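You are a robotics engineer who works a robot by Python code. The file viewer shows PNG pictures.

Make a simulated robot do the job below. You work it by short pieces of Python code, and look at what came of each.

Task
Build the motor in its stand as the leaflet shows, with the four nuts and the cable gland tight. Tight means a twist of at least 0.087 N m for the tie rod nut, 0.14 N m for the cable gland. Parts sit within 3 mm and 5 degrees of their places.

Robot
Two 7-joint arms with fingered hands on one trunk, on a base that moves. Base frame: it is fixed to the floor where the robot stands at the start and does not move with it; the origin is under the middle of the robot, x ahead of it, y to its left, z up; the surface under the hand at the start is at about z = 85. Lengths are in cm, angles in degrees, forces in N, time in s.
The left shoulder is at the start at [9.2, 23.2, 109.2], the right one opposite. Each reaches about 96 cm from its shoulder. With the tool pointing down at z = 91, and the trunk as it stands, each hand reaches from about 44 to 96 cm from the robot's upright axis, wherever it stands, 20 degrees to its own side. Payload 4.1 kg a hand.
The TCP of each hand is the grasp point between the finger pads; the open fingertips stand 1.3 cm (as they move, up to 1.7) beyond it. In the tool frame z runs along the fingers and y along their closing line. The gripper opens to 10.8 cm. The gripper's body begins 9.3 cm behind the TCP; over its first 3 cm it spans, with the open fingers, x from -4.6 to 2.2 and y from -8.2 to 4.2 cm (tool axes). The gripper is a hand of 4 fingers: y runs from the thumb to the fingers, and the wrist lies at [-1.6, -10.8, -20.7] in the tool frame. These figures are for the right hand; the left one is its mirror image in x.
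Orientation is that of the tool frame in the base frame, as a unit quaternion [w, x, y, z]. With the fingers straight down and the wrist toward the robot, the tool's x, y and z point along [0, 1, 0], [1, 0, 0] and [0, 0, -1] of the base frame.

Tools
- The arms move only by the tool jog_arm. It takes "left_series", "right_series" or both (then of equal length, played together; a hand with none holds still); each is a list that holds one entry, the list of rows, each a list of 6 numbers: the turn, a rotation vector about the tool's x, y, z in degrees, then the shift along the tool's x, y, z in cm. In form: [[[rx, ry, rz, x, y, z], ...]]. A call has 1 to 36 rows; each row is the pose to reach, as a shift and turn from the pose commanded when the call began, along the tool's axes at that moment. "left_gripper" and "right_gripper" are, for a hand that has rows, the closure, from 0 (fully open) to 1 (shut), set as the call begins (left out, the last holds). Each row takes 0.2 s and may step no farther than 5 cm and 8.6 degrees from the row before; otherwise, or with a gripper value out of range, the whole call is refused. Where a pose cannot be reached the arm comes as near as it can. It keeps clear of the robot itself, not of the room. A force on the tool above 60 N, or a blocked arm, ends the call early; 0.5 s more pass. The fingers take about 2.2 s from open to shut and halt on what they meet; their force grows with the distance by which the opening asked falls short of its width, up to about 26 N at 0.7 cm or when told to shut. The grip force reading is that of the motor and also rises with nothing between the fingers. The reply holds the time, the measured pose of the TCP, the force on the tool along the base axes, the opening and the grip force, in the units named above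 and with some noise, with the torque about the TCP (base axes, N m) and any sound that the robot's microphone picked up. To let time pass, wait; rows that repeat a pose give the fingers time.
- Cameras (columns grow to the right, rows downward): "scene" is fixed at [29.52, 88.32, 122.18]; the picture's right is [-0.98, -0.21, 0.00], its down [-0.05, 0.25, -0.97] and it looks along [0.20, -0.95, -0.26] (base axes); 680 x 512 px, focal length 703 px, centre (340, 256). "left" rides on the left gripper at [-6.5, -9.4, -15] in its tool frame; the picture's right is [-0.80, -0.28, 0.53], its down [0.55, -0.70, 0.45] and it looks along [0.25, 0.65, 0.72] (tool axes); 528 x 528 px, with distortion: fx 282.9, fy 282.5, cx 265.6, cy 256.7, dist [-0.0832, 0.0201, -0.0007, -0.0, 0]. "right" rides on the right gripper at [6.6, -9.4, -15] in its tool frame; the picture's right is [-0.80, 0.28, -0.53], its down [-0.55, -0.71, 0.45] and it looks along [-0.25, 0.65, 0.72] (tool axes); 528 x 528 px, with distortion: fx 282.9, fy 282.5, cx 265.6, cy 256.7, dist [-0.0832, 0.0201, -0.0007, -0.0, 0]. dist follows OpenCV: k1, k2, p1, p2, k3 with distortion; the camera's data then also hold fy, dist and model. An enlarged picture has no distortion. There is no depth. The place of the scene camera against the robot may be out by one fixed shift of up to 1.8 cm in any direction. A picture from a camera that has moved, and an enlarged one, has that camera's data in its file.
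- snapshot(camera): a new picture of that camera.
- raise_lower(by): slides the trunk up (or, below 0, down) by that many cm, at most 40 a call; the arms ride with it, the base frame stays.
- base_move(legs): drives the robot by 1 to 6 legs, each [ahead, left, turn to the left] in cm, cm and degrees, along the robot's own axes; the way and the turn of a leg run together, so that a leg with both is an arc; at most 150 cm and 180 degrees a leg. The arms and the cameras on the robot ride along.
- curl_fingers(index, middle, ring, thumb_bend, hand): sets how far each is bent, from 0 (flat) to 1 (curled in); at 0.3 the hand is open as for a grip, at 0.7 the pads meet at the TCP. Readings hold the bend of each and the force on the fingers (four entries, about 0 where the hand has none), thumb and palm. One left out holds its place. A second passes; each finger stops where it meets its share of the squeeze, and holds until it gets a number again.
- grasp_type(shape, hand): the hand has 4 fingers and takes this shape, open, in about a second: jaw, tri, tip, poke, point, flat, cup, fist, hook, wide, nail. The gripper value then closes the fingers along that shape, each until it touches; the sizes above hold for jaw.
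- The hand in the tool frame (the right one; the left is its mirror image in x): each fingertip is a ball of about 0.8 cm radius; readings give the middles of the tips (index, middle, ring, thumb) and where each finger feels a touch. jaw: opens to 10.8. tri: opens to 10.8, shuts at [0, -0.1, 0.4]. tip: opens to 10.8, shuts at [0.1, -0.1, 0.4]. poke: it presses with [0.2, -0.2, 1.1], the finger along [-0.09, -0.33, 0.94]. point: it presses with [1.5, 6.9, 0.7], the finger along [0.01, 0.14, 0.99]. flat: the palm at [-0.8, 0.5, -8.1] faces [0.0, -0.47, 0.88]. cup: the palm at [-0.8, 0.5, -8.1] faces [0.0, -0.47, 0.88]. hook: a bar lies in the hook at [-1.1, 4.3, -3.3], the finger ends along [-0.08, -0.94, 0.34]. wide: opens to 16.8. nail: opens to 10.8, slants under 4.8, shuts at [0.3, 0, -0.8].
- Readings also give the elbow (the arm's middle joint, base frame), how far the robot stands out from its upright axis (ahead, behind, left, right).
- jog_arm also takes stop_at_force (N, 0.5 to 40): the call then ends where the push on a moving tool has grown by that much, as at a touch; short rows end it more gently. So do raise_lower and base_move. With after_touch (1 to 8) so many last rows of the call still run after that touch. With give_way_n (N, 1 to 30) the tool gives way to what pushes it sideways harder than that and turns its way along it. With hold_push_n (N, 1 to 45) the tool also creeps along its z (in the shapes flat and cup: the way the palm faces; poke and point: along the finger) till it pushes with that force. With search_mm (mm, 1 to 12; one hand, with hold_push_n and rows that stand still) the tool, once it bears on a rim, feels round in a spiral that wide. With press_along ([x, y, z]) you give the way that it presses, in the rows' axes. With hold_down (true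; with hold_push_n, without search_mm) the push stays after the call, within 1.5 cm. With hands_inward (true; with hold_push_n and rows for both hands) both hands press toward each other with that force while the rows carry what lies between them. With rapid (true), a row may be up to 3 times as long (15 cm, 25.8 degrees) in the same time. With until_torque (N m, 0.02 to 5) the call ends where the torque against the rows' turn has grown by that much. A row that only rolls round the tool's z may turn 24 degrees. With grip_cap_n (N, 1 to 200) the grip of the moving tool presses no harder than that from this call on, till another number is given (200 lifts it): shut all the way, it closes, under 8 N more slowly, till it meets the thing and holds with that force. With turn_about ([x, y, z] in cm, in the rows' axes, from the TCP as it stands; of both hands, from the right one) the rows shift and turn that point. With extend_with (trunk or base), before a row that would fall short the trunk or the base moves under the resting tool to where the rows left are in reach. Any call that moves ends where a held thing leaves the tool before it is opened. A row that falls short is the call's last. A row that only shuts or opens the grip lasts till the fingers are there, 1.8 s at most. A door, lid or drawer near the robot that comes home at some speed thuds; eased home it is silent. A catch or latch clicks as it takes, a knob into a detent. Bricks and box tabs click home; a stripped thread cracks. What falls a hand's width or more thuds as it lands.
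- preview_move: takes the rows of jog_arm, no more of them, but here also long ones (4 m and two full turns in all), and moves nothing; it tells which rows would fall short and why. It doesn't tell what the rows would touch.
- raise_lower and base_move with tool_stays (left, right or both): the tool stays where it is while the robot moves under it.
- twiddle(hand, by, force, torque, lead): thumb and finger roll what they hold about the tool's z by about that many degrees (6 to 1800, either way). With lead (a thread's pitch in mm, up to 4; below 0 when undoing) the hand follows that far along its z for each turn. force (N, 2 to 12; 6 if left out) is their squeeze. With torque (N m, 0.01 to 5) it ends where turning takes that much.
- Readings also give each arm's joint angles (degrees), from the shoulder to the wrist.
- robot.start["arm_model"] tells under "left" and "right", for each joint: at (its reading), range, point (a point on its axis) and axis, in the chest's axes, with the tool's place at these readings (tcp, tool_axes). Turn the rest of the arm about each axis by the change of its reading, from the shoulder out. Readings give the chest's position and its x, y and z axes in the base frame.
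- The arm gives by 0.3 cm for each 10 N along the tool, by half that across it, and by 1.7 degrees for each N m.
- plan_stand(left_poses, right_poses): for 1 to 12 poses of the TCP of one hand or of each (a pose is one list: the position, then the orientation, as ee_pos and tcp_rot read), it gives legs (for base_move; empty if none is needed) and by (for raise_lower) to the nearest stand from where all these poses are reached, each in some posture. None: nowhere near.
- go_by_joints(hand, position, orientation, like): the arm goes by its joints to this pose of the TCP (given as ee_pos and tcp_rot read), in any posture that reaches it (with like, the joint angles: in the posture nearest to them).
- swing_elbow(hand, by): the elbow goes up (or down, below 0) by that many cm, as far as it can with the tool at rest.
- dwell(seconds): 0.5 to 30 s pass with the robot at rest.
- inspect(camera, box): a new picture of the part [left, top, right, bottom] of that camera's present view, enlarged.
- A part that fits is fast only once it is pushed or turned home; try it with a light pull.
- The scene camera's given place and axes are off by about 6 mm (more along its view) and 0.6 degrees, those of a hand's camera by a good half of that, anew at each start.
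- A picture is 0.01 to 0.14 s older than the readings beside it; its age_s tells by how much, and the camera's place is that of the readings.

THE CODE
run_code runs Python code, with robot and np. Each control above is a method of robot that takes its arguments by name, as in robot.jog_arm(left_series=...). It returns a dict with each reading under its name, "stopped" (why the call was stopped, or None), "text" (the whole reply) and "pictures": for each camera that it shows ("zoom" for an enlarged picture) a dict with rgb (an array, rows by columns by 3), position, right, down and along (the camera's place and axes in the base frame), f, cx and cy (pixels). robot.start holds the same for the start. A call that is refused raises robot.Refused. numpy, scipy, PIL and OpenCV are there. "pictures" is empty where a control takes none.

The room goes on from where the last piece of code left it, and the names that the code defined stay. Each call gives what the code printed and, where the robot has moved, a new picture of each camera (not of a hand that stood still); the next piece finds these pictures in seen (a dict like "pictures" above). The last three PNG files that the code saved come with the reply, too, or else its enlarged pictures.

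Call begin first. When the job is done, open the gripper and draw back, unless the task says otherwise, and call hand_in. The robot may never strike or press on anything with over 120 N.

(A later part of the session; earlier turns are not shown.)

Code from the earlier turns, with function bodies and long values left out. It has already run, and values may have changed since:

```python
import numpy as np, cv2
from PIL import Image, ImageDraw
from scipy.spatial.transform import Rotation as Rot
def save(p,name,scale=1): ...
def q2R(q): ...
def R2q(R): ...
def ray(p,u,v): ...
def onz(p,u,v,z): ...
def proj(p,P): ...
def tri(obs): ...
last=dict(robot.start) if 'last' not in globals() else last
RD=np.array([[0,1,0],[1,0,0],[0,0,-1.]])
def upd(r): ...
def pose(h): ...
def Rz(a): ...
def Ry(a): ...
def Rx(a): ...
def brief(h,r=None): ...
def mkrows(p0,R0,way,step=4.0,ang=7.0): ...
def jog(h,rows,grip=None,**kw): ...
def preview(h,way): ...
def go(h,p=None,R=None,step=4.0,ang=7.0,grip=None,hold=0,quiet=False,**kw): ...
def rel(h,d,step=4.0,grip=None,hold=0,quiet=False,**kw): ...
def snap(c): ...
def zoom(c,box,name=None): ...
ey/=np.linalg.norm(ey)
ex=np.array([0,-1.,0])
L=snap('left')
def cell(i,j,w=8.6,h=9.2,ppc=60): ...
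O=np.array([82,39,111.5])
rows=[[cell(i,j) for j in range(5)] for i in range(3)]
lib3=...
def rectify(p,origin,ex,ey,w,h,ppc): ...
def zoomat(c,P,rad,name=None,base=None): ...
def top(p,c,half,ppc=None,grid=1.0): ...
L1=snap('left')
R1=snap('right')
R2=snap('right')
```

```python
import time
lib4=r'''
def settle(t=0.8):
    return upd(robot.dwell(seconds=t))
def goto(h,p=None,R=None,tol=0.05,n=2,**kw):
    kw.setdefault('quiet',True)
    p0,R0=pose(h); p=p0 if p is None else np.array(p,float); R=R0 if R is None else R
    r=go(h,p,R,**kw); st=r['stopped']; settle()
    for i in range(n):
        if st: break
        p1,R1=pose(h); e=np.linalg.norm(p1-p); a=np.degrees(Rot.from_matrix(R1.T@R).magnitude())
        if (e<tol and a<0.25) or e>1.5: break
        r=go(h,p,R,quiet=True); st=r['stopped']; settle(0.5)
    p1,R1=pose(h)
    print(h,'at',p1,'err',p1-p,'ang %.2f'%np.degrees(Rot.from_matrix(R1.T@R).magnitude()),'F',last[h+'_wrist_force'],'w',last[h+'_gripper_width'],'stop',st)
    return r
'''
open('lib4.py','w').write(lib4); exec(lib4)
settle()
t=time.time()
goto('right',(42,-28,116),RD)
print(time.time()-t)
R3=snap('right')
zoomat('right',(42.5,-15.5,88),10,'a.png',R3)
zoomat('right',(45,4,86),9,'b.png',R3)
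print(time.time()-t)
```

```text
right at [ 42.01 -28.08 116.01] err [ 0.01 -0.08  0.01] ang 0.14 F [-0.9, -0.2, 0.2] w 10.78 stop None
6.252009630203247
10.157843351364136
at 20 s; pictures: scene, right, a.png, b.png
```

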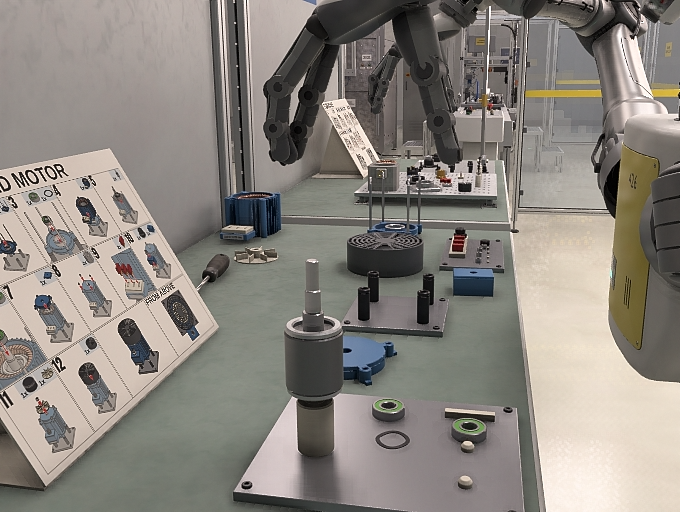

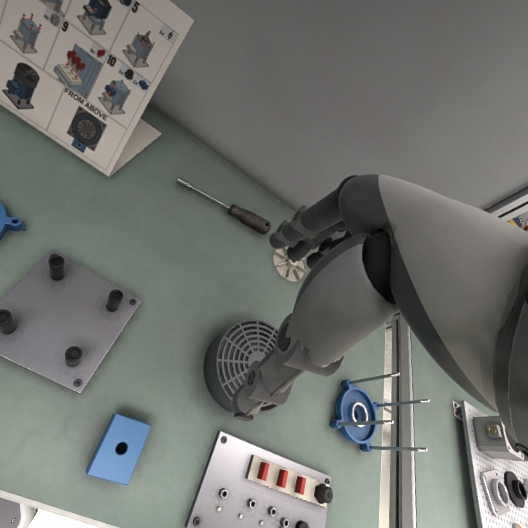

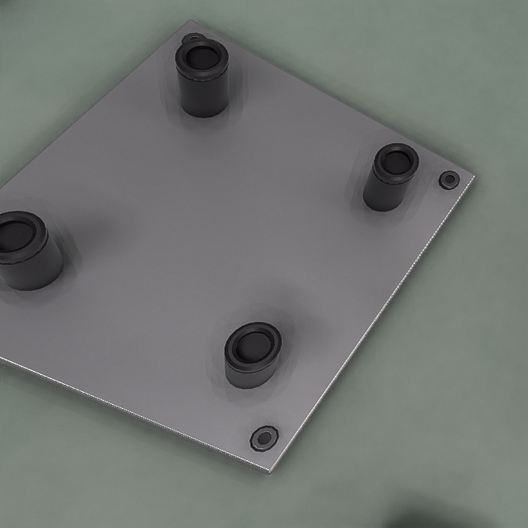

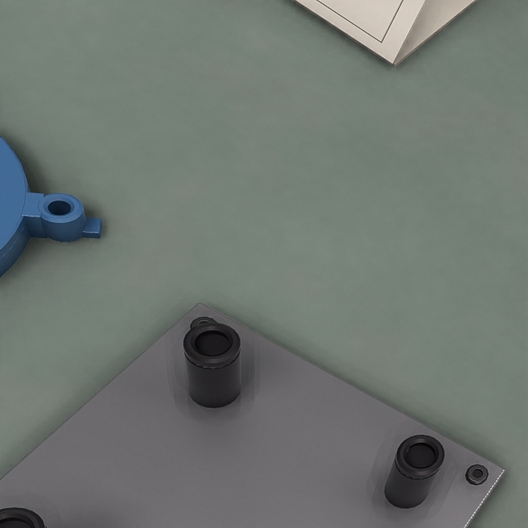

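```python
lib5=r'''
def camR(p): return np.array([p['right'],p['down'],p['along']],float).T
def orth(M):
    u,s,vt=np.linalg.svd(M); return u@vt
CAM={'right':(np.array([6.6,-9.4,-15]),orth(np.array([[-0.80,0.28,-0.53],[-0.55,-0.71,0.45],[-0.25,0.65,0.72]]).T)),
     'left':(np.array([-6.5,-9.4,-15]),orth(np.array([[-0.80,-0.28,0.53],[0.55,-0.70,0.45],[0.25,0.65,0.72]]).T))}
def lookpose(h,C,T,uv,roll=0,Rref=None):
    """tool pose with camera at C, target T at pixel uv; nearest to Rref, then rolled about the sight line"""
    Rref=RD if Rref is None else Rref
    ct,Rc=CAM[h]; d=np.array([(uv[0]-265.6)/282.9,(uv[1]-256.7)/282.5,1]); d=Rc@(d/np.linalg.norm(d))
    w=np.array(T,float)-np.array(C,float); w/=np.linalg.norm(w)
    a=Rref@d; ax=np.cross(a,w); ang=np.arctan2(np.linalg.norm(ax),a@w)
    R=Rot.from_rotvec(w*np.radians(roll)).as_matrix()@Rot.from_rotvec(ax/(np.linalg.norm(ax)+1e-12)*ang).as_matrix()@Rref
    return np.array(C,float)-R@ct,R
'''
open('lib5.py','w').write(lib5); exec(lib5)
ey=np.array([-14.,0,-26]);ey/=np.linalg.norm(ey); ex=np.array([0,-1.,0]); O=np.array([82,39,111.5])
Tc=O+32*ex+15*ey; print(Tc)
goto('left',(40,48,122),RD)
plans=[]
for C,uv,roll in [((42,0,130),(140,200),0),((42,-20,128),(140,140),0),((42,12,128),(150,300),0),((42,0,130),(200,100),-45),((42,0,130),(140,200),40),((55,0,136),(120,330),0),((40,-5,120),(150,150),0),((45,-22,124),(120,350),30),((44,15,126),(280,90),-30),((42,-5,128),(100,260),-70)]:
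    p,R=lookpose('right',C,Tc,uv,roll)
    t=preview('right',[(p,R)])
    print(p,R[:,2],'wrist',p+R@[-1.6,-10.8,-20.7],t[:200].replace('\n',' | '))
    plans.append((p,R))
```

```text
[74.89  7.   98.29]
left at [ 40.03  47.95 122.03] err [ 0.03 -0.05  0.03] ang 0.61 F [-0.7, 0.9, 1.0] w 10.79 stop None
[ 53.11  -7.3  116.57] [ 0.14 -0.02 -0.99] wrist [ 39.41  -8.02 135.54] right hand would fall short: row 3 (row 3: joint 2 at its end (1 is at the shoulder); short by 5.2 cm and 1.0 degrees; another posture of the arm reaches the last pose; with extend_with the robot look
[ 52.47 -21.94 112.39] [ 0.    0.18 -0.98] wrist [ 42.14 -29.21 132.09] every row is in reach | right fingertips at the last pose, as now bent (base frame): [[58.3, -20.1, 112.4], [58.8, -22.0, 112.1], [59.1, -23.8, 112.2], [46.6, -23.9, 112.0]]
[ 56.38   3.66 119.02] [ 0.42 -0.11 -0.9 ] wrist [ 37.85   4.49 133.3 ] right hand would fall short: row 3, 4, 5 (row 3: joint 2 at its end (1 is at the shoulder); short by 2.7 cm and 2.0 degrees; another posture of the arm reaches the last pose; with extend_with the robo
[ 54.62 -10.13 120.25] [ 0.09 -0.61 -0.78] wrist [ 43.72  -2.67 139.57] right hand would fall short: row 3, 4 (row 3: joint 2 at its end (1 is at the shoulder); short by 3.8 cm and 8.0 degrees; another posture of the arm reaches the last pose; with extend_with the robot l
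[ 48.65  -3.78 112.72] [ 0.13  0.4  -0.91] wrist [ 35.88  -7.78 131.92] right hand would fall short: row 4 (row 4: joint 2 at its end (1 is at the shoulder); short by 4.5 cm and 7.0 degrees; another posture of the arm reaches the last pose; with extend_with the robot look
[ 67.5   -4.16 122.45] [ 0.2   0.14 -0.97] wrist [ 52.93  -8.97 140.12] right hand would fall short: row 4, 5 (row 4: joint 2 at its end (1 is at the shoulder); short by 6.5 cm and 2.0 degrees; another posture of the arm reaches the last pose; with extend_with the robot l
[ 52.09 -10.78 106.68] [ 0.19  0.06 -0.98] wrist [ 37.54 -13.52 124.8 ] every row is in reach | right fingertips at the last pose, as now bent (base frame): [[58.2, -10.2, 107.5], [58.3, -12.1, 107.4], [58.2, -13.9, 107.7], [46.2, -11.6, 105.3]]
[ 59.12 -18.86 111.85] [ 0.41  0.71 -0.57] wrist [ 40.62 -30.35 120.42] every row is in reach | right fingertips at the last pose, as now bent (base frame): [[64.9, -20.6, 113.5], [64.8, -21.8, 112.0], [64.5, -23.2, 110.8], [53.7, -17.0, 110.1]]
[ 48.76   1.4  113.78] [-0.34 -0.51 -0.79] wrist [ 46.05  10.91 134.99] right hand would fall short: row 2, 3, 4 (row 2: joint 2 at its end (1 is at the shoulder); short by 2.6 cm and 3.0 degrees; another posture of the arm reaches the last pose; with extend_with the robo
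[ 60.43  -2.82 124.48] [ 0.71 -0.2  -0.68] wrist [ 41.82  -8.79 137.34] right hand would fall short: row 4, 5 (row 4: joint 2 at its end (1 is at the shoulder); short by 1.8 cm and 4.0 degrees; another posture of the arm reaches the last pose; with extend_with the robot l
at 25 s; pictures: scene, left
```

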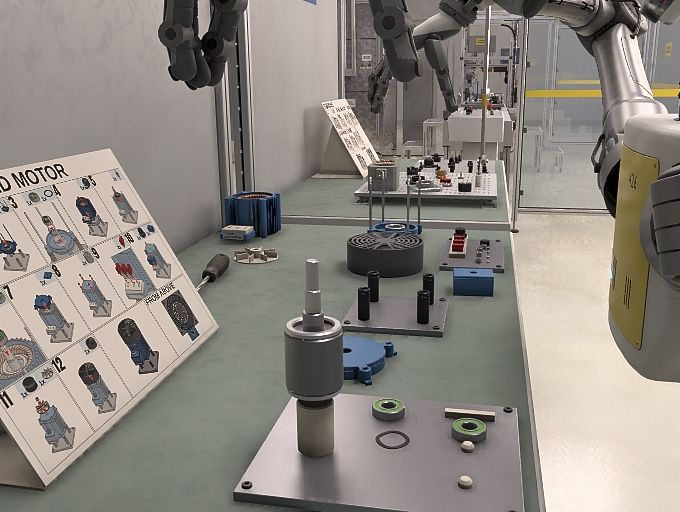

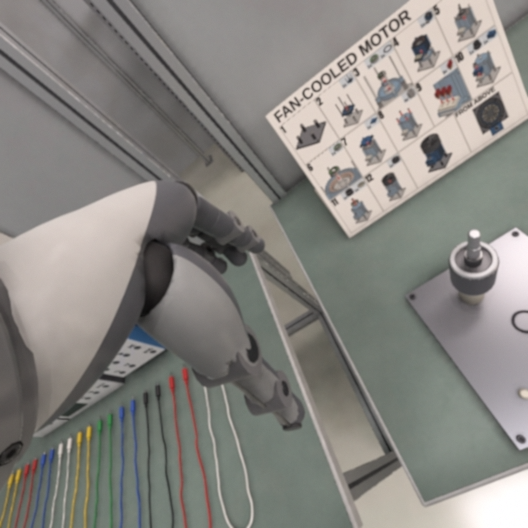

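```python
lib6=r'''
from scipy.optimize import least_squares
AM=robot.start['arm_model']
def fk(h,q):
    m=AM[h]; R=np.eye(3); t=np.zeros(3); pts=[]
    for i in range(7):
        a=np.array(m['axis'][i]);a/=np.linalg.norm(a); c=np.array(m['point'][i])
        pts.append(R@c+t)
        Ri=Rot.from_rotvec(a*np.radians(q[i]-m['at'][i])).as_matrix()
        t=R@(c-Ri@c)+t; R=R@Ri
    return R@np.array(m['tcp'])+t, R@orth(np.array(m['tool_axes']).T), np.array(pts)
def chest(): return np.array(last['chest position']),orth(np.array(last['chest axes']).T)
def ik(h,p,R,q0=None,ch=None,w=0.01):
    cp,cR=chest() if ch is None else (np.array(ch[:3],float),Rz(ch[3] if len(ch)>3 else 0))
    pl=cR.T@(np.array(p)-cp); Rl=cR.T@R; rg=np.array(AM[h]['range']); mid=rg.mean(1); hw=(rg[:,1]-rg[:,0])/2
    q0=np.clip(np.array(last[h+'_joint angles'] if q0 is None else q0,float),rg[:,0]+.1,rg[:,1]-.1)
    def f(q):
        a,B,_=fk(h,q); return np.r_[a-pl,20*Rot.from_matrix(B.T@Rl).as_rotvec(),w*10*((q-mid)/hw)**4]
    s=least_squares(f,q0,bounds=(rg[:,0],rg[:,1]),max_nfev=80); q=s.x
    return q,float(np.linalg.norm(s.fun[:6])),float(np.min(np.minimum(q-rg[:,0],rg[:,1]-q))),fk(h,q)[2]@cR.T+cp
'''
open('lib6.py','w').write(lib6); exec(lib6)
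for h in ['left','right']:
    a,B,_=fk(h,last[h+'_joint angles']); cp,cR=chest(); print(cR@a+cp,pose(h)[0])
for cz in [107,117,127,137]:
  for cx,cy in [(-5,10),(-15,10),(-15,-15),(-25,10)]:
    out=[]
    for z in [88,100,120]:
        q,e,m,pts=ik('right',(42.5,-15.5,z),RD,ch=(cx,cy,cz)); out.append('%s e%.1f m%.0f'%(q.round(),e,m))
    print(cz,cx,cy,' | '.join(out))
```

```text
[ 39.74  48.26 122.14] [ 40.03  47.95 122.03]
[ 41.73 -27.59 116.47] [ 41.94 -27.73 116.02]
107 -5 10 [-37. 147.  13. 144.  26. -36. 126.] e0.2 m0 | [-66. 125.  80. 144.  73. -67.  83.] e0.1 m0 | [-23. 130.  66. 123. 109. -75.  63.] e0.0 m17
107 -15 10 [-58. 145.  40. 128.  46. -39. 103.] e0.0 m2 | [-45. 139.  50. 127.  76. -48.  80.] e0.0 m8 | [-37. 140.  70. 107. 105. -70.  56.] e0.0 m7
107 -15 -15 [-66. 147.  61. 134.  41. -39. 115.] e12.9 m0 | [-66. 147.  79. 132.  62. -50. 102.] e9.6 m0 | [-50. 147.  90. 120.  89. -60.  86.] e9.1 m0
107 -25 10 [-66. 147.  49. 112.  54. -32.  92.] e2.7 m0 | [-62. 147.  65. 106.  81. -49.  68.] e0.0 m0 | [-60. 147.  91.  90.  95. -74.  49.] e1.0 m0
117 -5 10 [-66. 147.  27. 138.  10. -46. 132.] e0.1 m0 | [-32. 147.  11. 144.  31. -32. 122.] e0.6 m0 | [-27. 127.  58. 137.  96. -66.  73.] e0.0 m7
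117 -15 10 [-66. 147.  32. 124.  19. -31. 124.] e3.1 m0 | [-55. 143.  42. 128.  52. -40.  99.] e0.0 m4 | [-39. 138.  60. 120.  94. -58.  66.] e0.0 m9
117 -15 -15 [-66. 147.  48. 134.  25. -32. 126.] e17.5 m0 | [-66. 147.  64. 134.  45. -41. 113.] e12.2 m0 | [-60. 147.  87. 127.  77. -57.  94.] e8.8 m0
117 -25 10 [-66. 147.  35. 113.  25. -22. 118.] e8.2 m0 | [-66. 147.  53. 112.  60. -35.  86.] e2.0 m0 | [-56. 147.  72.  99.  94. -59.  56.] e0.0 m0
127 -5 10 [-66. 147.  16. 130.  -9. -31. 147.] e7.7 m0 | [-63. 145.  28. 140.  14. -46. 128.] e0.0 m2 | [-66. 125.  80. 144.  73. -67.  83.] e0.1 m0
127 -15 10 [-66. 147.  22. 120.  -2. -24. 142.] e10.7 m0 | [-66. 147.  35. 124.  25. -34. 119.] e1.8 m0 | [-45. 139.  50. 127.  76. -48.  80.] e0.0 m8
127 -15 -15 [-66. 147.  39. 132.  13. -27. 135.] e23.6 m0 | [-66. 147.  50. 134.  28. -33. 124.] e16.5 m0 | [-66. 147.  79. 132.  62. -50. 102.] e9.6 m0
127 -25 10 [-66. 147.  27. 113.   5. -18. 136.] e15.3 m0 | [-66. 147.  37. 113.  30. -23. 113.] e6.9 m0 | [-62. 147.  65. 106.  81. -49.  68.] e0.0 m0
137 -5 10 [-66. 147.  11. 126. -19. -25. 156.] e16.4 m0 | [-66. 147.  18. 131.  -6. -33. 145.] e6.1 m0 | [-32. 147.  11. 144.  31. -32. 122.] e0.6 m0
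137 -15 10 [-66. 147.  17. 119. -13. -21. 152.] e19.1 m0 | [-66. 147.  24. 121.   2. -24. 139.] e9.1 m0 | [-55. 143.  42. 128.  52. -40.  99.] e0.0 m4
137 -15 -15 [-66. 147.  32. 131.   4. -24. 142.] e30.6 m0 | [-66. 147.  41. 133.  15. -28. 133.] e22.3 m0 | [-66. 147.  64. 134.  45. -41. 113.] e12.2 m0
137 -25 10 [-66. 147.  21. 113.  -6. -18. 147.] e23.3 m0 | [-66. 147.  28. 113.   8. -19. 134.] e13.8 m0 | [-66. 147.  53. 112.  60. -35.  86.] e2.0 m0
at 25 s; pictures: none, as the robot has not moved
```

```python
QN=[70,40,-45,90,70,-70,70]
for cz in [107,117,127,137]:
  for cx,cy in [(-5,10),(-15,10),(-15,-15),(-25,10),(-25,-15)]:
    out=[]
    for z in [88,100,120]:
        q,e,m,pts=ik('right',(42.5,-15.5,z),RD,q0=QN,ch=(cx,cy,cz)); out.append('%s e%.1f m%.0f ez%.0f'%(q.round(),e,m,pts[3][2]))
    print(cz,cx,cy,' | '.join(out))
```

```text
107 -5 10 [  29.   46.  -16.  144.   46. -115.   57.] e3.0 m0 ez86 | [  49.   61.  -13.  144.   75. -115.   71.] e2.2 m0 ez100 | [125.  91. -77. 131. 103. -86.  69.] e0.0 m13 ez129
107 -15 10 [ 62.  77. -66. 135.  49. -74.  80.] e0.0 m9 ez109 | [ 82.  82. -67. 134.  69. -76.  75.] e0.0 m10 ez118 | [121.  82. -83. 117.  96. -81.  62.] e0.0 m27 ez130
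107 -15 -15 [ 96.  43. -94. 126.  54. -79. 111.] e0.0 m18 ez117 | [111.  48. -90. 125.  71. -77. 105.] e0.0 m19 ez127 | [130.  51. -86. 108.  97. -81.  85.] e0.0 m34 ez137
107 -25 10 [ 68.  68. -68. 116.  53. -69.  70.] e0.0 m28 ez108 | [ 87.  73. -74. 115.  69. -71.  67.] e0.0 m29 ez118 | [112.  71. -77.  98.  90. -81.  53.] e0.0 m34 ez128
107 -25 -15 [ 89.  40. -86. 107.  54. -76.  94.] e0.0 m37 ez112 | [106.  44. -90. 106.  71. -73.  91.] e0.0 m38 ez124 | [116.  42. -73.  88.  85. -89.  72.] e0.0 m26 ez130
117 -5 10 [  11.   32.  -19.  144.   17. -108.   41.] e0.0 m0 ez85 | [  33.   49.  -15.  144.   53. -115.   60.] e3.1 m0 ez98 | [ 93.  92. -55. 143.  91. -85.  76.] e0.0 m1 ez133
117 -15 10 [ 51.  71. -69. 131.  33. -70.  82.] e0.0 m13 ez112 | [ 66.  78. -67. 136.  52. -74.  80.] e0.0 m8 ez121 | [108.  84. -81. 128.  85. -75.  70.] e0.0 m16 ez136
117 -15 -15 [ 80.  38. -94. 122.  39. -82. 110.] e0.0 m22 ez116 | [ 99.  44. -94. 127.  57. -78. 111.] e0.0 m17 ez129 | [122.  51. -89. 119.  86. -77.  96.] e0.0 m25 ez143
117 -25 10 [ 56.  62. -68. 112.  41. -65.  72.] e0.0 m32 ez111 | [ 70.  69. -68. 116.  56. -70.  70.] e0.0 m28 ez120 | [ 96.  72. -71. 109.  80. -78.  60.] e0.0 m35 ez132
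117 -25 -15 [ 73.  34. -81. 103.  40. -78.  91.] e0.0 m37 ez111 | [ 93.  41. -88. 108.  57. -74.  95.] e0.0 m36 ez125 | [107.  43. -76. 100.  77. -84.  81.] e0.0 m31 ez135
127 -5 10 [ 23.  65. -62. 136.  11. -73.  81.] e0.0 m8 ez111 | [  14.   22.  -13.  144.   14. -115.   31.] e0.3 m0 ez93 | [  49.   61.  -13.  144.   75. -115.   71.] e2.2 m0 ez120
127 -15 10 [ 38.  63. -67. 121.  21. -66.  80.] e0.0 m23 ez114 | [ 52.  72. -68. 132.  36. -71.  81.] e0.0 m12 ez123 | [ 82.  82. -67. 134.  69. -76.  75.] e0.0 m10 ez138
127 -15 -15 [ 63.  33. -90. 113.  25. -82. 104.] e0.0 m31 ez114 | [ 84.  39. -95. 123.  42. -81. 111.] e0.0 m21 ez129 | [111.  48. -90. 125.  71. -77. 105.] e0.0 m19 ez147
127 -25 10 [ 46.  55. -67. 104.  30. -60.  71.] e0.0 m40 ez114 | [ 60.  64. -71. 113.  43. -65.  73.] e0.0 m31 ez124 | [ 87.  73. -74. 115.  69. -71.  67.] e0.0 m29 ez138
127 -25 -15 [ 63.  29. -82.  94.  29. -73.  90.] e0.0 m42 ez113 | [ 80.  36. -86. 104.  44. -75.  95.] e0.0 m40 ez126 | [106.  44. -90. 106.  71. -73.  91.] e0.0 m38 ez144
137 -5 10 [ 15.  56. -62. 122.   1. -64.  78.] e0.0 m22 ez115 | [ 23.  66. -60. 138.  13. -76.  80.] e0.0 m6 ez122 | [  33.   49.  -15.  144.   53. -115.   60.] e3.1 m0 ez118
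137 -15 10 [ 27.  53. -63. 108.  11. -59.  75.] e0.0 m36 ez116 | [ 41.  64. -68. 124.  23. -67.  81.] e0.0 m20 ez126 | [ 66.  78. -67. 136.  52. -74.  80.] e0.0 m8 ez141
137 -15 -15 [ 42.  25. -78.  98.   9. -78.  88.] e0.0 m37 ez112 | [ 68.  34. -92. 115.  28. -82. 106.] e0.0 m29 ez127 | [ 99.  44. -94. 127.  57. -78. 111.] e0.0 m17 ez149
137 -25 10 [ 35.  45. -60.  91.  21. -54.  64.] e0.0 m53 ez115 | [ 49.  57. -68. 106.  32. -61.  72.] e0.0 m38 ez126 | [ 70.  69. -68. 116.  56. -70.  70.] e0.0 m28 ez140
137 -25 -15 [ 48.  20. -73.  80.  16. -67.  81.] e0.0 m43 ez114 | [ 61.  29. -77.  96.  29. -77.  86.] e0.0 m38 ez123 | [ 93.  41. -88. 108.  57. -74.  95.] e0.0 m36 ez145
at 25 s; pictures: none, as the robot has not moved
```

```python
r=upd(robot.raise_lower(by=15)); print(r['stopped'])
r=upd(robot.base_move(legs=[[-20,0,0]])); print(r['stopped'],r['robot x, y, heading'])
settle()
p=(40,-30,125)
q,e,m,pts=ik('right',p,RD,q0=QN); print(q,e,m)
r=upd(robot.go_by_joints(hand='right',position=list(p),orientation=R2q(RD),like=[float(x) for x in q])); print(r['text'])
```

```text
None
None [-20.26, 0.02, 0.1]
[ 94.2   85.47 -66.65 121.68  84.07 -78.38  60.73] 0.0003354446059895077 22.320414213201815
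clock: 34.3
left_ee_pos: [19.77, 48.12, 137.09]
left_tcp_rot: [-0.004, 0.708, 0.706, -0.002]
left_wrist_force: [0.4, 0.3, -0.6]
left_torque: [0.0, 0.01, 0.01]
left_gripper_width: 10.79
left_grip_force: 0.1
left_shape: jaw
left_bend: [0.3, 0.3, 0.3, 0.3]
left_finger forces: [0.0, 0.0, 0.1, 0.1, 0.0, 0.0]
left_fingertips: [[-0.94, 6.11, 0.38], [0.94, 6.17, 0.43], [2.81, 6.12, 0.02], [0.75, -6.16, 0.19]]
left_joint angles: [81.8, 120.9, -36.5, 118.6, 115.6, -87.6, 30.1]
left_elbow: [-18.06, 58.68, 137.88]
right_ee_pos: [39.94, -29.94, 124.98]
right_tcp_rot: [-0.001, 0.707, 0.707, 0.001]
right_wrist_force: [0.1, 0.3, -0.6]
right_torque: [-0.01, 0.04, -0.02]
right_gripper_width: 10.78
right_grip_force: 0.0
right_shape: jaw
right_bend: [0.3, 0.3, 0.3, 0.3]
right_finger forces: [0.0, 0.0, 0.1, 0.0, 0.0, 0.0]
right_fingertips: [[0.98, 6.14, 0.38], [-0.94, 6.19, 0.41], [-2.88, 6.16, 0.04], [-0.75, -6.11, 0.24]]
right_joint angles: [91.7, 85.1, -62.7, 122.5, 83.8, -80.3, 61.4]
right_elbow: [6.05, -55.45, 135.91]
trunk travel left (down, up): [-72.4, 21.6]
robot x, y, heading: [-20.24, 0.02, 0.1]
stands out: [68.3, 28.9, 66.6, 62.8]
chest position: [-19.73, 0.11, 121.72]
chest axes: [[1.0, 0.0017, -0.0025], [-0.0017, 1.0, -0.0005], [0.0025, 0.0005, 1.0]]
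at 34 s; pictures: scene, right, left
```

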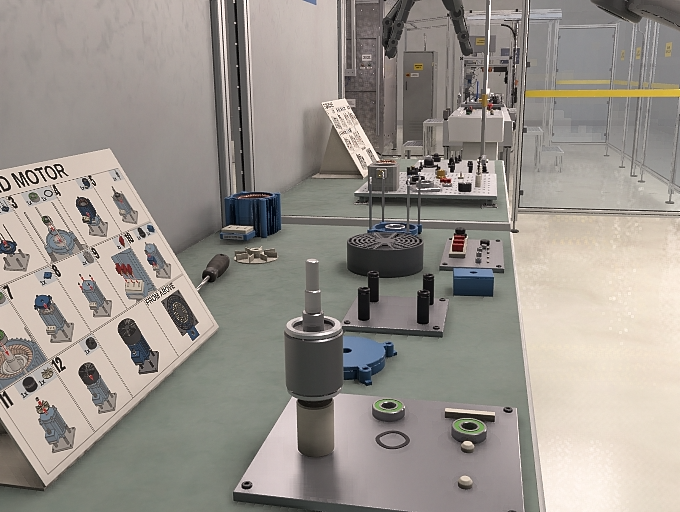

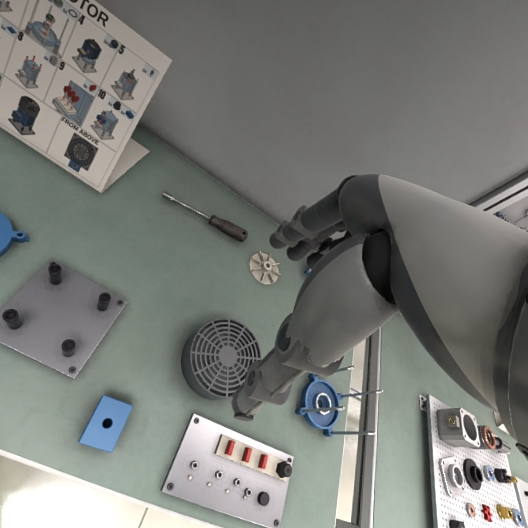

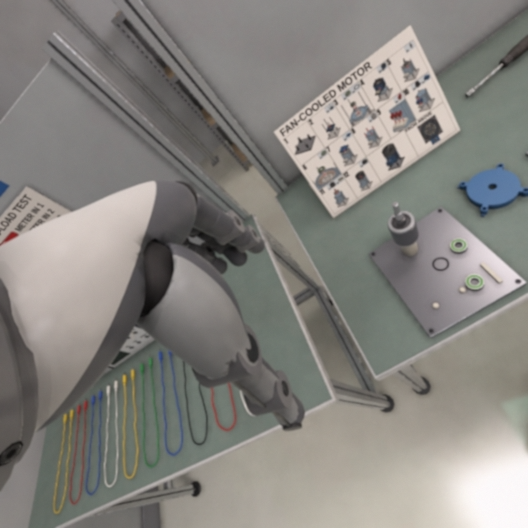

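```python
import pickle
def mirror(h,v): v=np.array(v,float); return v*([-1,1,1] if h=='left' else 1)
HP=np.array([[0,7.8,1.2],[-5,7.8,0],[0,-7,1.2],[2.5,0,-10],[-5,0,-10],[6.6,-9.4,-15],[-1.6,-10.8,-20.7]])
def handpts(h,p,R): return np.array(p)+mirror(h,HP)@R.T
cal=[]
def calview(h,C,uv,roll):
    p,R=lookpose(h,C,Tc,uv,roll)
    q,e,m,pts=ik(h,p,R); hp=handpts(h,p,R)
    if e>0.05 or m<5 or hp[:,2].min()<109.5 or hp[:,0].max()>72:
        print('skip',C,uv,roll,round(e,2),round(m),hp[:,2].min().round(1),hp[:,0].max().round(1)); return
    r=go(h,p,R,quiet=True); settle(1.0)
    if r['stopped']: print(r['stopped'])
    b=snap(h); z=zoomat(h,Tc,11,base=b)
    cal.append((h,z,b,dict(last))); print('ok',pose(h)[0],np.array(last[h+'_joint angles']))
for C,uv,roll in [((42,0,130),(140,200),0),((42,-20,128),(140,140),0),((45,-22,126),(120,350),30),((42,0,130),(140,200),40),((42,12,128),(150,300),0),((44,15,126),(280,90),-30),((42,0,130),(200,100),-45),((42,-5,128),(100,260),-70),((53,0,138),(120,330),0),((38,-8,120),(130,300),0),((48,-15,138),(200,100),0)]:
    calview('right',C,uv,roll)
save(np.hstack([rectify(c[1],Tc-10*ex-10*ey,ex,ey,20,20,12) for c in cal]),'a.png')
```

```text
ok [ 53.12  -7.22 116.61] [ 93.1  47.6 -75.2 104.5  56.1 -81.5  82.6]
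ok [ 52.41 -22.21 112.34] [ 79.4  68.1 -67.3 105.6  74.1 -58.1  53.9]
ok [ 58.87 -19.07 113.41] [ 56.1  60.6 -51.4 104.8  32.8 -41.  110.6]
ok [ 48.4   -3.65 112.47] [ 79.8  44.5 -62.  113.6  54.3 -92.1 122.2]
ok [ 56.77   3.6  119.2 ] [ 96.5  31.4 -80.2  94.   37.3 -85.2  88.4]
ok [ 48.64   1.23 113.96] [ 105.6   18.5  -82.9   68.5   82.7 -103.7   53.3]
ok [ 54.63  -9.82 120.15] [104.9  39.  -84.1  88.9  68.1 -88.4  32.6]
ok [ 60.43  -3.07 124.55] [ 96.   47.7 -79.4  97.3  43.1 -48.2  20.9]
skip (53, 0, 138) (120, 330) 0 0.0 48 122.0 73.6
skip (38, -8, 120) (130, 300) 0 0.0 33 107.4 62.4
ok [ 52.55 -18.73 120.09] [ 99.1  53.  -73.5  77.2 101.6 -83.8  33.7]
at 62 s; pictures: scene, right
```

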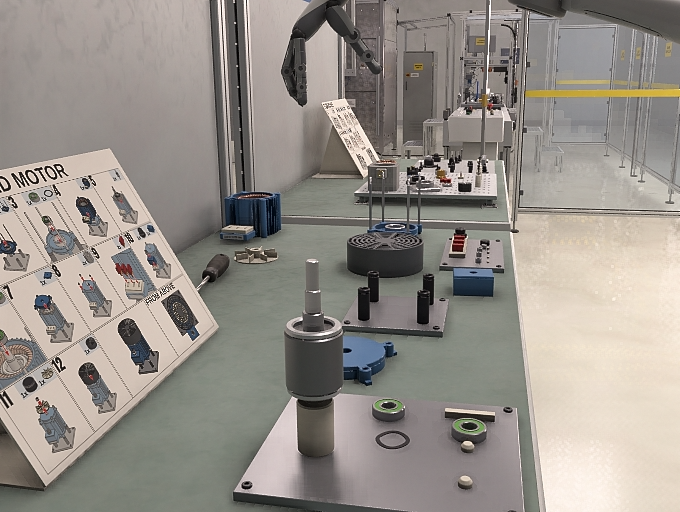

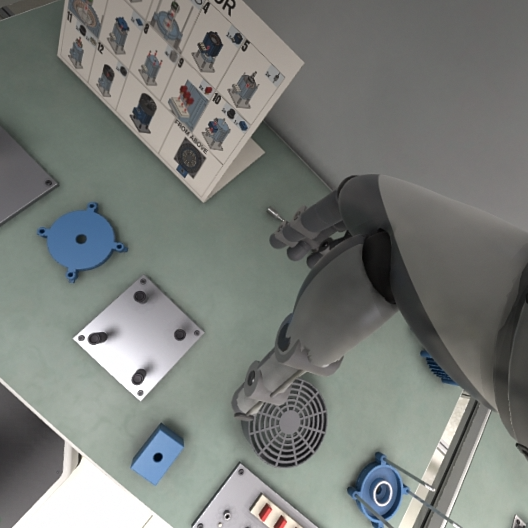

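```python
goto('right',(40,-40,125),RD)
goto('left',(40,30,128),RD); print(last['left_joint angles'])
for C,uv,roll in [((42,15,130),(390,200),0),((42,32,130),(390,140),0),((45,34,128),(410,350),-30),((42,14,130),(390,200),-40),((42,-2,128),(380,300),0),((44,-4,127),(250,90),30),((42,12,130),(330,100),45),((42,19,128),(430,260),70),((48,27,138),(330,100),0),((48,10,136),(400,300),10)]:
    calview('left',C,uv,roll)
goto('left',(35,35,128),RD)
pickle.dump(cal,open('cal.pkl','wb'))
ims=[rectify(c[1],Tc-10*ex-10*ey,ex,ey,20,20,10) for c in cal]
while len(ims)%5: ims.append(ims[0]*0)
save(np.vstack([np.hstack(ims[i:i+5]) for i in range(0,len(ims),5)]),'cal.png')
```

```text
right at [ 40.17 -40.06 124.94] err [ 0.17 -0.06 -0.06] ang 0.27 F [0.9, -1.1, 0.0] w 10.78 stop None
left at [ 40.05  29.85 128.34] err [ 0.05 -0.15  0.34] ang 0.46 F [-0.2, 0.4, -0.2] w 10.78 stop None
[82.9, 79.3, -44.5, 119.4, 83.2, -92.1, 59.3]
ok [ 52.81  21.58 116.3 ] [ 76.9  60.7 -57.2 109.4  55.1 -81.2  66.5]
ok [ 52.    34.91 114.13] [ 67.5  73.1 -48.5  98.5  80.8 -67.3  35.5]
ok [ 58.48  32.15 115.23] [ 48.8  68.3 -37.3 101.3  54.1 -40.   86.1]
ok [ 48.68  17.13 112.92] [ 68.5  58.1 -50.5 117.9  56.3 -89.  109.1]
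ok [ 55.97   7.67 119.5 ] [ 88.4  42.7 -72.3 104.3  33.4 -90.2  80.2]
ok [ 47.74  10.35 114.98] [ 104.4   34.   -84.8   84.    84.6 -105.6   55.9]
ok [ 54.23  22.94 120.29] [104.3  54.2 -88.5  97.3  68.4 -83.7  28.6]
ok [ 60.32  16.7  124.52] [ 92.2  63.6 -79.  102.8  49.7 -39.4  11.5]
ok [ 52.11  31.18 120.17] [100.9  61.8 -80.9  73.2 106.8 -83.4  21.4]
ok [ 61.69  15.32 124.34] [102.9  54.4 -85.9  89.9  65.2 -58.1  58.6]
left at [ 34.94  34.78 128.03] err [-0.06 -0.22  0.03] ang 0.35 F [-0.1, -0.2, -0.9] w 10.78 stop None
at 110 s; pictures: scene, right, left, cal.png
```

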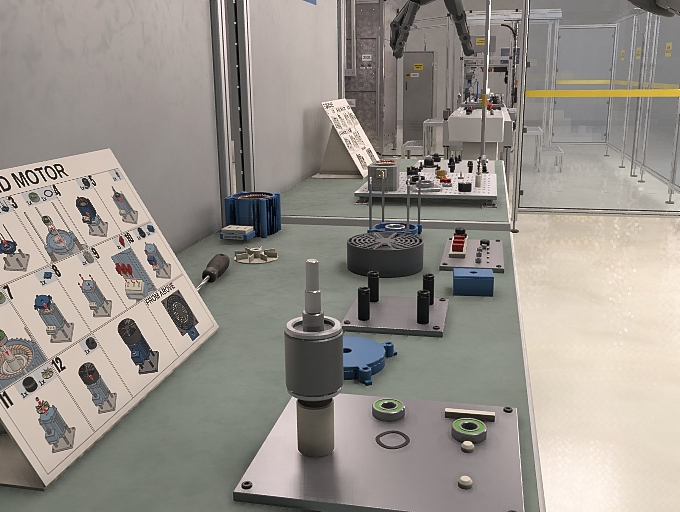

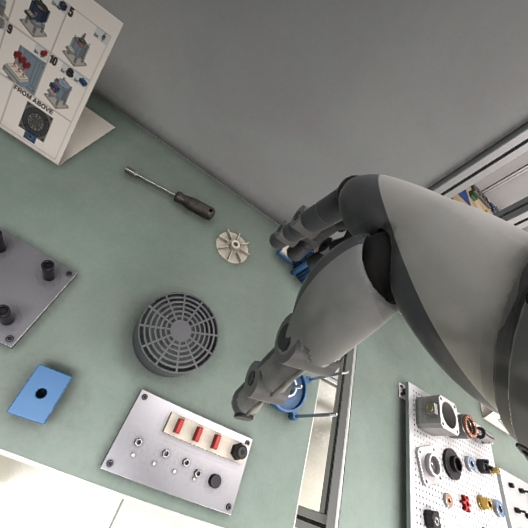

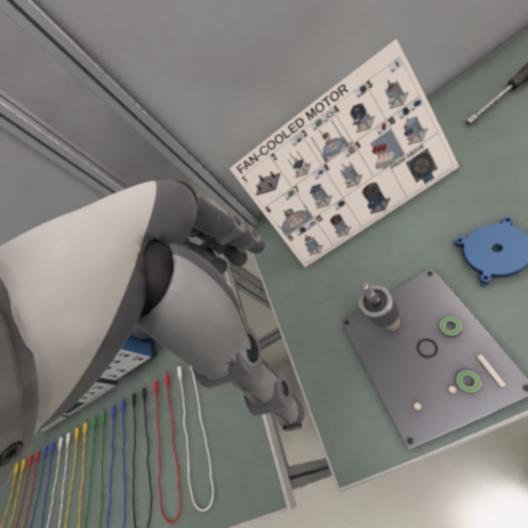

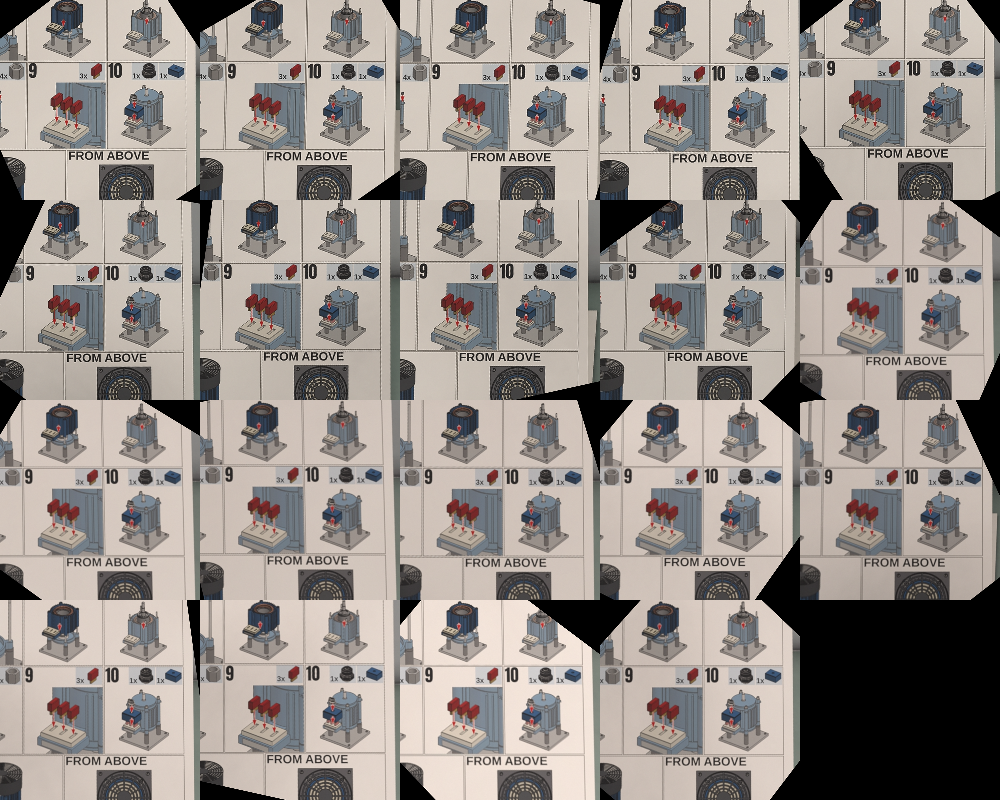

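```python
zs=zoomat('scene',Tc,12)
views=[(c[0],c[1]) for c in cal]+[('scene',zs)]
DEL={'left':np.zeros(6),'right':np.zeros(6),'scene':np.zeros(6)}
def corr(p,h,d=None):
    d=DEL[h] if d is None else d
    R=orth(camR(p)); q=dict(p); R2=R@Rot.from_rotvec(np.radians(d[:3])).as_matrix()
    q['position']=np.array(p['position'])+R@d[3:6]; q['right'],q['down'],q['along']=R2.T
    return q
def gray(a):
    g=cv2.cvtColor(a,cv2.COLOR_RGB2GRAY).astype(np.float32); return cv2.GaussianBlur(g,(0,0),1.2)
pO=Tc-10*ex-10*ey; pex=ex.copy(); pey=ey.copy()
for it in range(2):
    ppc=30
    G=[rectify(corr(p,h),pO,pex,pey,20,20,ppc) for h,p in views]
    M=[cv2.erode((g.sum(2)>0).astype(np.uint8),np.ones((9,9))) for g in G]; G=[gray(g) for g in G]
    mask=np.zeros_like(M[0]); mask[50:-50,70:-70]=1
    pts=cv2.goodFeaturesToTrack(G[0],80,0.05,22,mask=mask*cv2.erode(M[0],np.ones((61,61))),blockSize=15)[:,0].round().astype(int)
    obs=[]; w=22; sr=40 if it==0 else 8
    for vi,(h,p) in enumerate(views):
        Gp=cv2.copyMakeBorder(G[vi],80,80,80,80,cv2.BORDER_CONSTANT); Mp=cv2.copyMakeBorder(M[vi],80,80,80,80,cv2.BORDER_CONSTANT)
        for k,(u,v) in enumerate(pts):
            T=G[0][v-w:v+w+1,u-w:u+w+1]; S_=Gp[80+v-w-sr:80+v+w+sr+1,80+u-w-sr:80+u+w+sr+1]
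            c=cv2.matchTemplate(S_,T,cv2.TM_CCOEFF_NORMED); _,mx,_,(a,b)=cv2.minMaxLoc(c)
            if mx<0.85 or min(a,b)<1 or max(a,b)>2*sr-1: continue
            if Mp[80+v+b-sr-w:80+v+b-sr+w+1,80+u+a-sr-w:80+u+a-sr+w+1].min()==0: continue
            Y,X=np.mgrid[-1:2,-1:2]; A=np.c_[X.ravel()**2,Y.ravel()**2,(X*Y).ravel(),X.ravel(),Y.ravel(),np.ones(9)]
            co=np.linalg.lstsq(A,c[b-1:b+2,a-1:a+2].ravel(),rcond=None)[0]
            d=np.linalg.solve([[2*co[0],co[2]],[co[2],2*co[1]]],-co[3:5])
            if abs(d).max()>1: continue
            P=pO+pex*(u+a-sr+d[0])/ppc+pey*(v+b-sr+d[1])/ppc
            obs.append((vi,k,*proj(corr(p,h),P)))
    obs=np.array(obs); vi_=obs[:,0].astype(int); k_=obs[:,1].astype(int)
    X0=pO+np.outer(pts[:,0]/ppc,pex)+np.outer(pts[:,1]/ppc,pey)
    def res(x):
        D={'left':x[:6],'right':x[6:12],'scene':x[12:18]}; X=x[18:].reshape(-1,3); out=np.zeros((len(obs),2))
        for vi,(h,p) in enumerate(views):
            m=vi_==vi
            if m.any(): out[m]=(proj(corr(p,h,D[h]),X[k_[m]])-obs[m,2:])/p['f']*400
        return np.r_[out.ravel(),x[:18]*0.2]
    s=least_squares(res,np.r_[DEL['left'],DEL['right'],DEL['scene'],X0.ravel()],loss='soft_l1',f_scale=0.5,max_nfev=15)
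    DEL={'left':s.x[:6],'right':s.x[6:12],'scene':s.x[12:18]}; X=s.x[18:].reshape(-1,3)
    co=np.linalg.lstsq(np.c_[np.ones(len(pts)),pts/ppc],X,rcond=None)[0]; pO,pex,pey=co
    e=s.fun[:-18].reshape(-1,2); print(DEL,len(obs),co)
    for vi,(h,p) in enumerate(views): print(h,(vi_==vi).sum(),e[vi_==vi].mean(0),e[vi_==vi].std(0)) if it else None
```

```text
{'left': array([-0.15,  0.3 ,  0.1 , -0.22, -0.19, -0.17]), 'right': array([ 0.07,  0.04,  0.12, -0.34,  0.55, -0.45]), 'scene': array([-0.08, -0.39,  0.03, -0.22,  0.05, -0.1 ])} 1574 [[ 79.5   17.35 106.68]
 [ -0.    -1.01  -0.  ]
 [ -0.5   -0.    -0.87]]
{'left': array([-0.29,  0.57,  0.19, -0.4 , -0.29, -0.11]), 'right': array([ 0.05, -0.01,  0.11, -0.36,  0.54, -0.45]), 'scene': array([-0.07, -0.41, -0.02, -0.24,  0.03, -0.12])} 1514 [[ 79.46  17.42 106.73]
 [ -0.    -1.01  -0.  ]
 [ -0.5   -0.    -0.86]]
right 80 [-0.2  -0.67] [0.04 0.13]
right 80 [0.53 0.  ] [0.17 0.13]
right 80 [ 0.39 -0.27] [0.08 0.1 ]
right 80 [-0.63 -0.2 ] [0.17 0.26]
right 79 [-0.11  0.65] [0.11 0.23]
right 78 [ 0.4 -0.1] [0.05 0.18]
right 80 [0.   0.76] [0.05 0.13]
right 80 [0.01 0.01] [0.05 0.14]
right 78 [-0.49  0.06] [0.12 0.12]
left 80 [-0.03  0.5 ] [0.18 0.1 ]
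left 79 [-0.21 -0.89] [0.08 0.19]
left 80 [-0.35  0.47] [0.42 0.31]
left 80 [0.04 0.02] [0.12 0.09]
left 80 [-0.47 -0.8 ] [0.16 0.29]
left 80 [-0.99 -0.11] [0.48 0.41]
left 80 [0.26 0.28] [0.19 0.22]
left 80 [ 0.95 -0.55] [0.29 0.21]
left 78 [0.66 0.81] [0.2  0.13]
left 80 [ 0.13 -0.01] [0.11 0.24]
scene 2 [-0.  0.] [0.03 0.02]
at 110 s; pictures: 180_zoom.png
```

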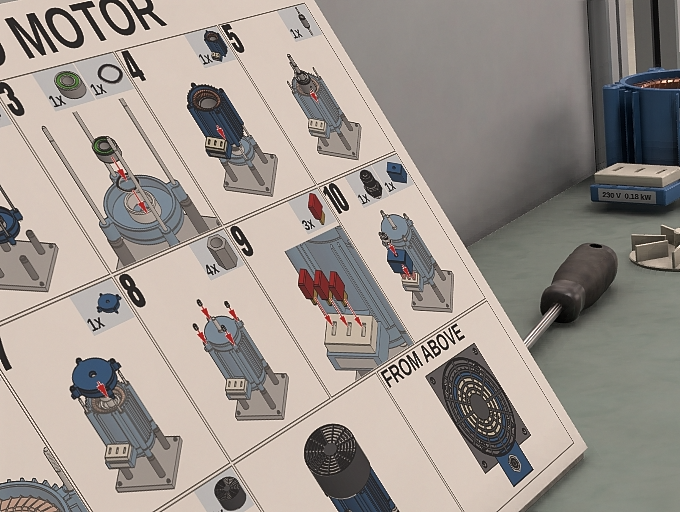

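```python
def trace(h,n,t=0.5):
    for i in range(n):
        r=settle(t); print(r['clock'],r[h+'_ee_pos'],r[h+'_tcp_rot'],r['chest position'],r['chest axes'][2],r[h+'_wrist_force'])
trace('right',2)
r=jog('right',[[0,0,0,4*i,0,0] for i in range(1,5)]); print(r['clock'],r['right_ee_pos'],r['right_tcp_rot'])
trace('right',8)
r=jog('right',[[0,0,0,0.1,0,0]]); print(r['clock'],r['right_ee_pos'],r['right_tcp_rot'])
trace('right',3)
r=jog('right',[[0,0,0,0,0,2]]); print(r['clock'],r['right_ee_pos'],r['right_tcp_rot'])
trace('right',4)
```

```text
110.6 [40.2, -40.05, 125.12] [-0.002, 0.708, 0.707, 0.0] [-19.72, 0.01, 121.95] [0.0031, -0.0001, 1.0] [0.9, -0.5, -0.3]
111.1 [40.19, -40.05, 125.12] [-0.002, 0.708, 0.707, 0.0] [-19.72, 0.02, 121.95] [0.0031, -0.0001, 1.0] [-0.6, -0.1, -0.2]
112.5 [40.54, -23.64, 124.75] [-0.002, 0.708, 0.707, -0.001]
113.0 [40.58, -23.62, 124.73] [-0.002, 0.708, 0.707, -0.001] [-19.55, 0.11, 121.85] [0.0035, 0.0005, 1.0] [-0.5, -0.2, 0.9]
113.5 [40.56, -23.64, 124.73] [-0.002, 0.708, 0.707, -0.001] [-19.56, 0.1, 121.85] [0.0034, 0.0004, 1.0] [0.4, -0.3, 0.6]
114.0 [40.56, -23.65, 124.73] [-0.002, 0.708, 0.707, -0.001] [-19.56, 0.09, 121.85] [0.0033, 0.0004, 1.0] [1.0, -0.8, 0.1]
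114.5 [40.56, -23.64, 124.73] [-0.002, 0.708, 0.707, -0.001] [-19.56, 0.09, 121.85] [0.0033, 0.0004, 1.0] [-0.1, 1.2, 0.4]
115.1 [40.56, -23.64, 124.73] [-0.002, 0.708, 0.707, -0.001] [-19.56, 0.09, 121.85] [0.0033, 0.0004, 1.0] [0.7, -0.5, 0.1]
115.6 [40.56, -23.64, 124.73] [-0.002, 0.708, 0.707, -0.001] [-19.56, 0.09, 121.85] [0.0033, 0.0004, 1.0] [0.7, -0.9, 0.8]
116.1 [40.56, -23.64, 124.73] [-0.002, 0.708, 0.707, -0.001] [-19.56, 0.09, 121.85] [0.0033, 0.0004, 1.0] [-0.4, -0.3, 0.3]
116.6 [40.56, -23.64, 124.73] [-0.002, 0.708, 0.707, -0.001] [-19.56, 0.09, 121.85] [0.0033, 0.0004, 1.0] [0.4, 0.2, 0.4]
117.0 [40.42, -23.79, 124.74] [-0.002, 0.708, 0.707, -0.001]
117.5 [40.45, -23.77, 124.76] [-0.002, 0.708, 0.707, -0.001] [-19.56, 0.1, 121.85] [0.0034, 0.0004, 1.0] [-0.1, -1.1, -0.3]
118.0 [40.45, -23.76, 124.77] [-0.002, 0.708, 0.707, -0.001] [-19.56, 0.09, 121.85] [0.0033, 0.0004, 1.0] [-0.2, 0.1, -0.2]
118.5 [40.44, -23.77, 124.77] [-0.002, 0.708, 0.707, -0.001] [-19.56, 0.09, 121.85] [0.0033, 0.0004, 1.0] [-0.1, -0.3, 0.1]
119.2 [40.49, -23.61, 122.85] [-0.002, 0.708, 0.707, -0.001]
119.7 [40.43, -23.52, 122.9] [-0.002, 0.708, 0.707, -0.001] [-19.55, 0.09, 121.85] [0.0034, 0.0003, 1.0] [-0.1, 1.3, 0.5]
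120.2 [40.41, -23.47, 122.83] [-0.002, 0.708, 0.707, -0.001] [-19.56, 0.09, 121.85] [0.0033, 0.0004, 1.0] [0.2, 0.0, 0.2]
120.7 [40.41, -23.47, 122.82] [-0.002, 0.708, 0.707, -0.001] [-19.56, 0.09, 121.85] [0.0033, 0.0004, 1.0] [0.0, 0.7, -0.2]
121.2 [40.42, -23.46, 122.82] [-0.002, 0.708, 0.707, -0.001] [-19.56, 0.09, 121.85] [0.0033, 0.0004, 1.0] [0.1, 0.8, 0.7]
at 121 s; pictures: scene, right
```

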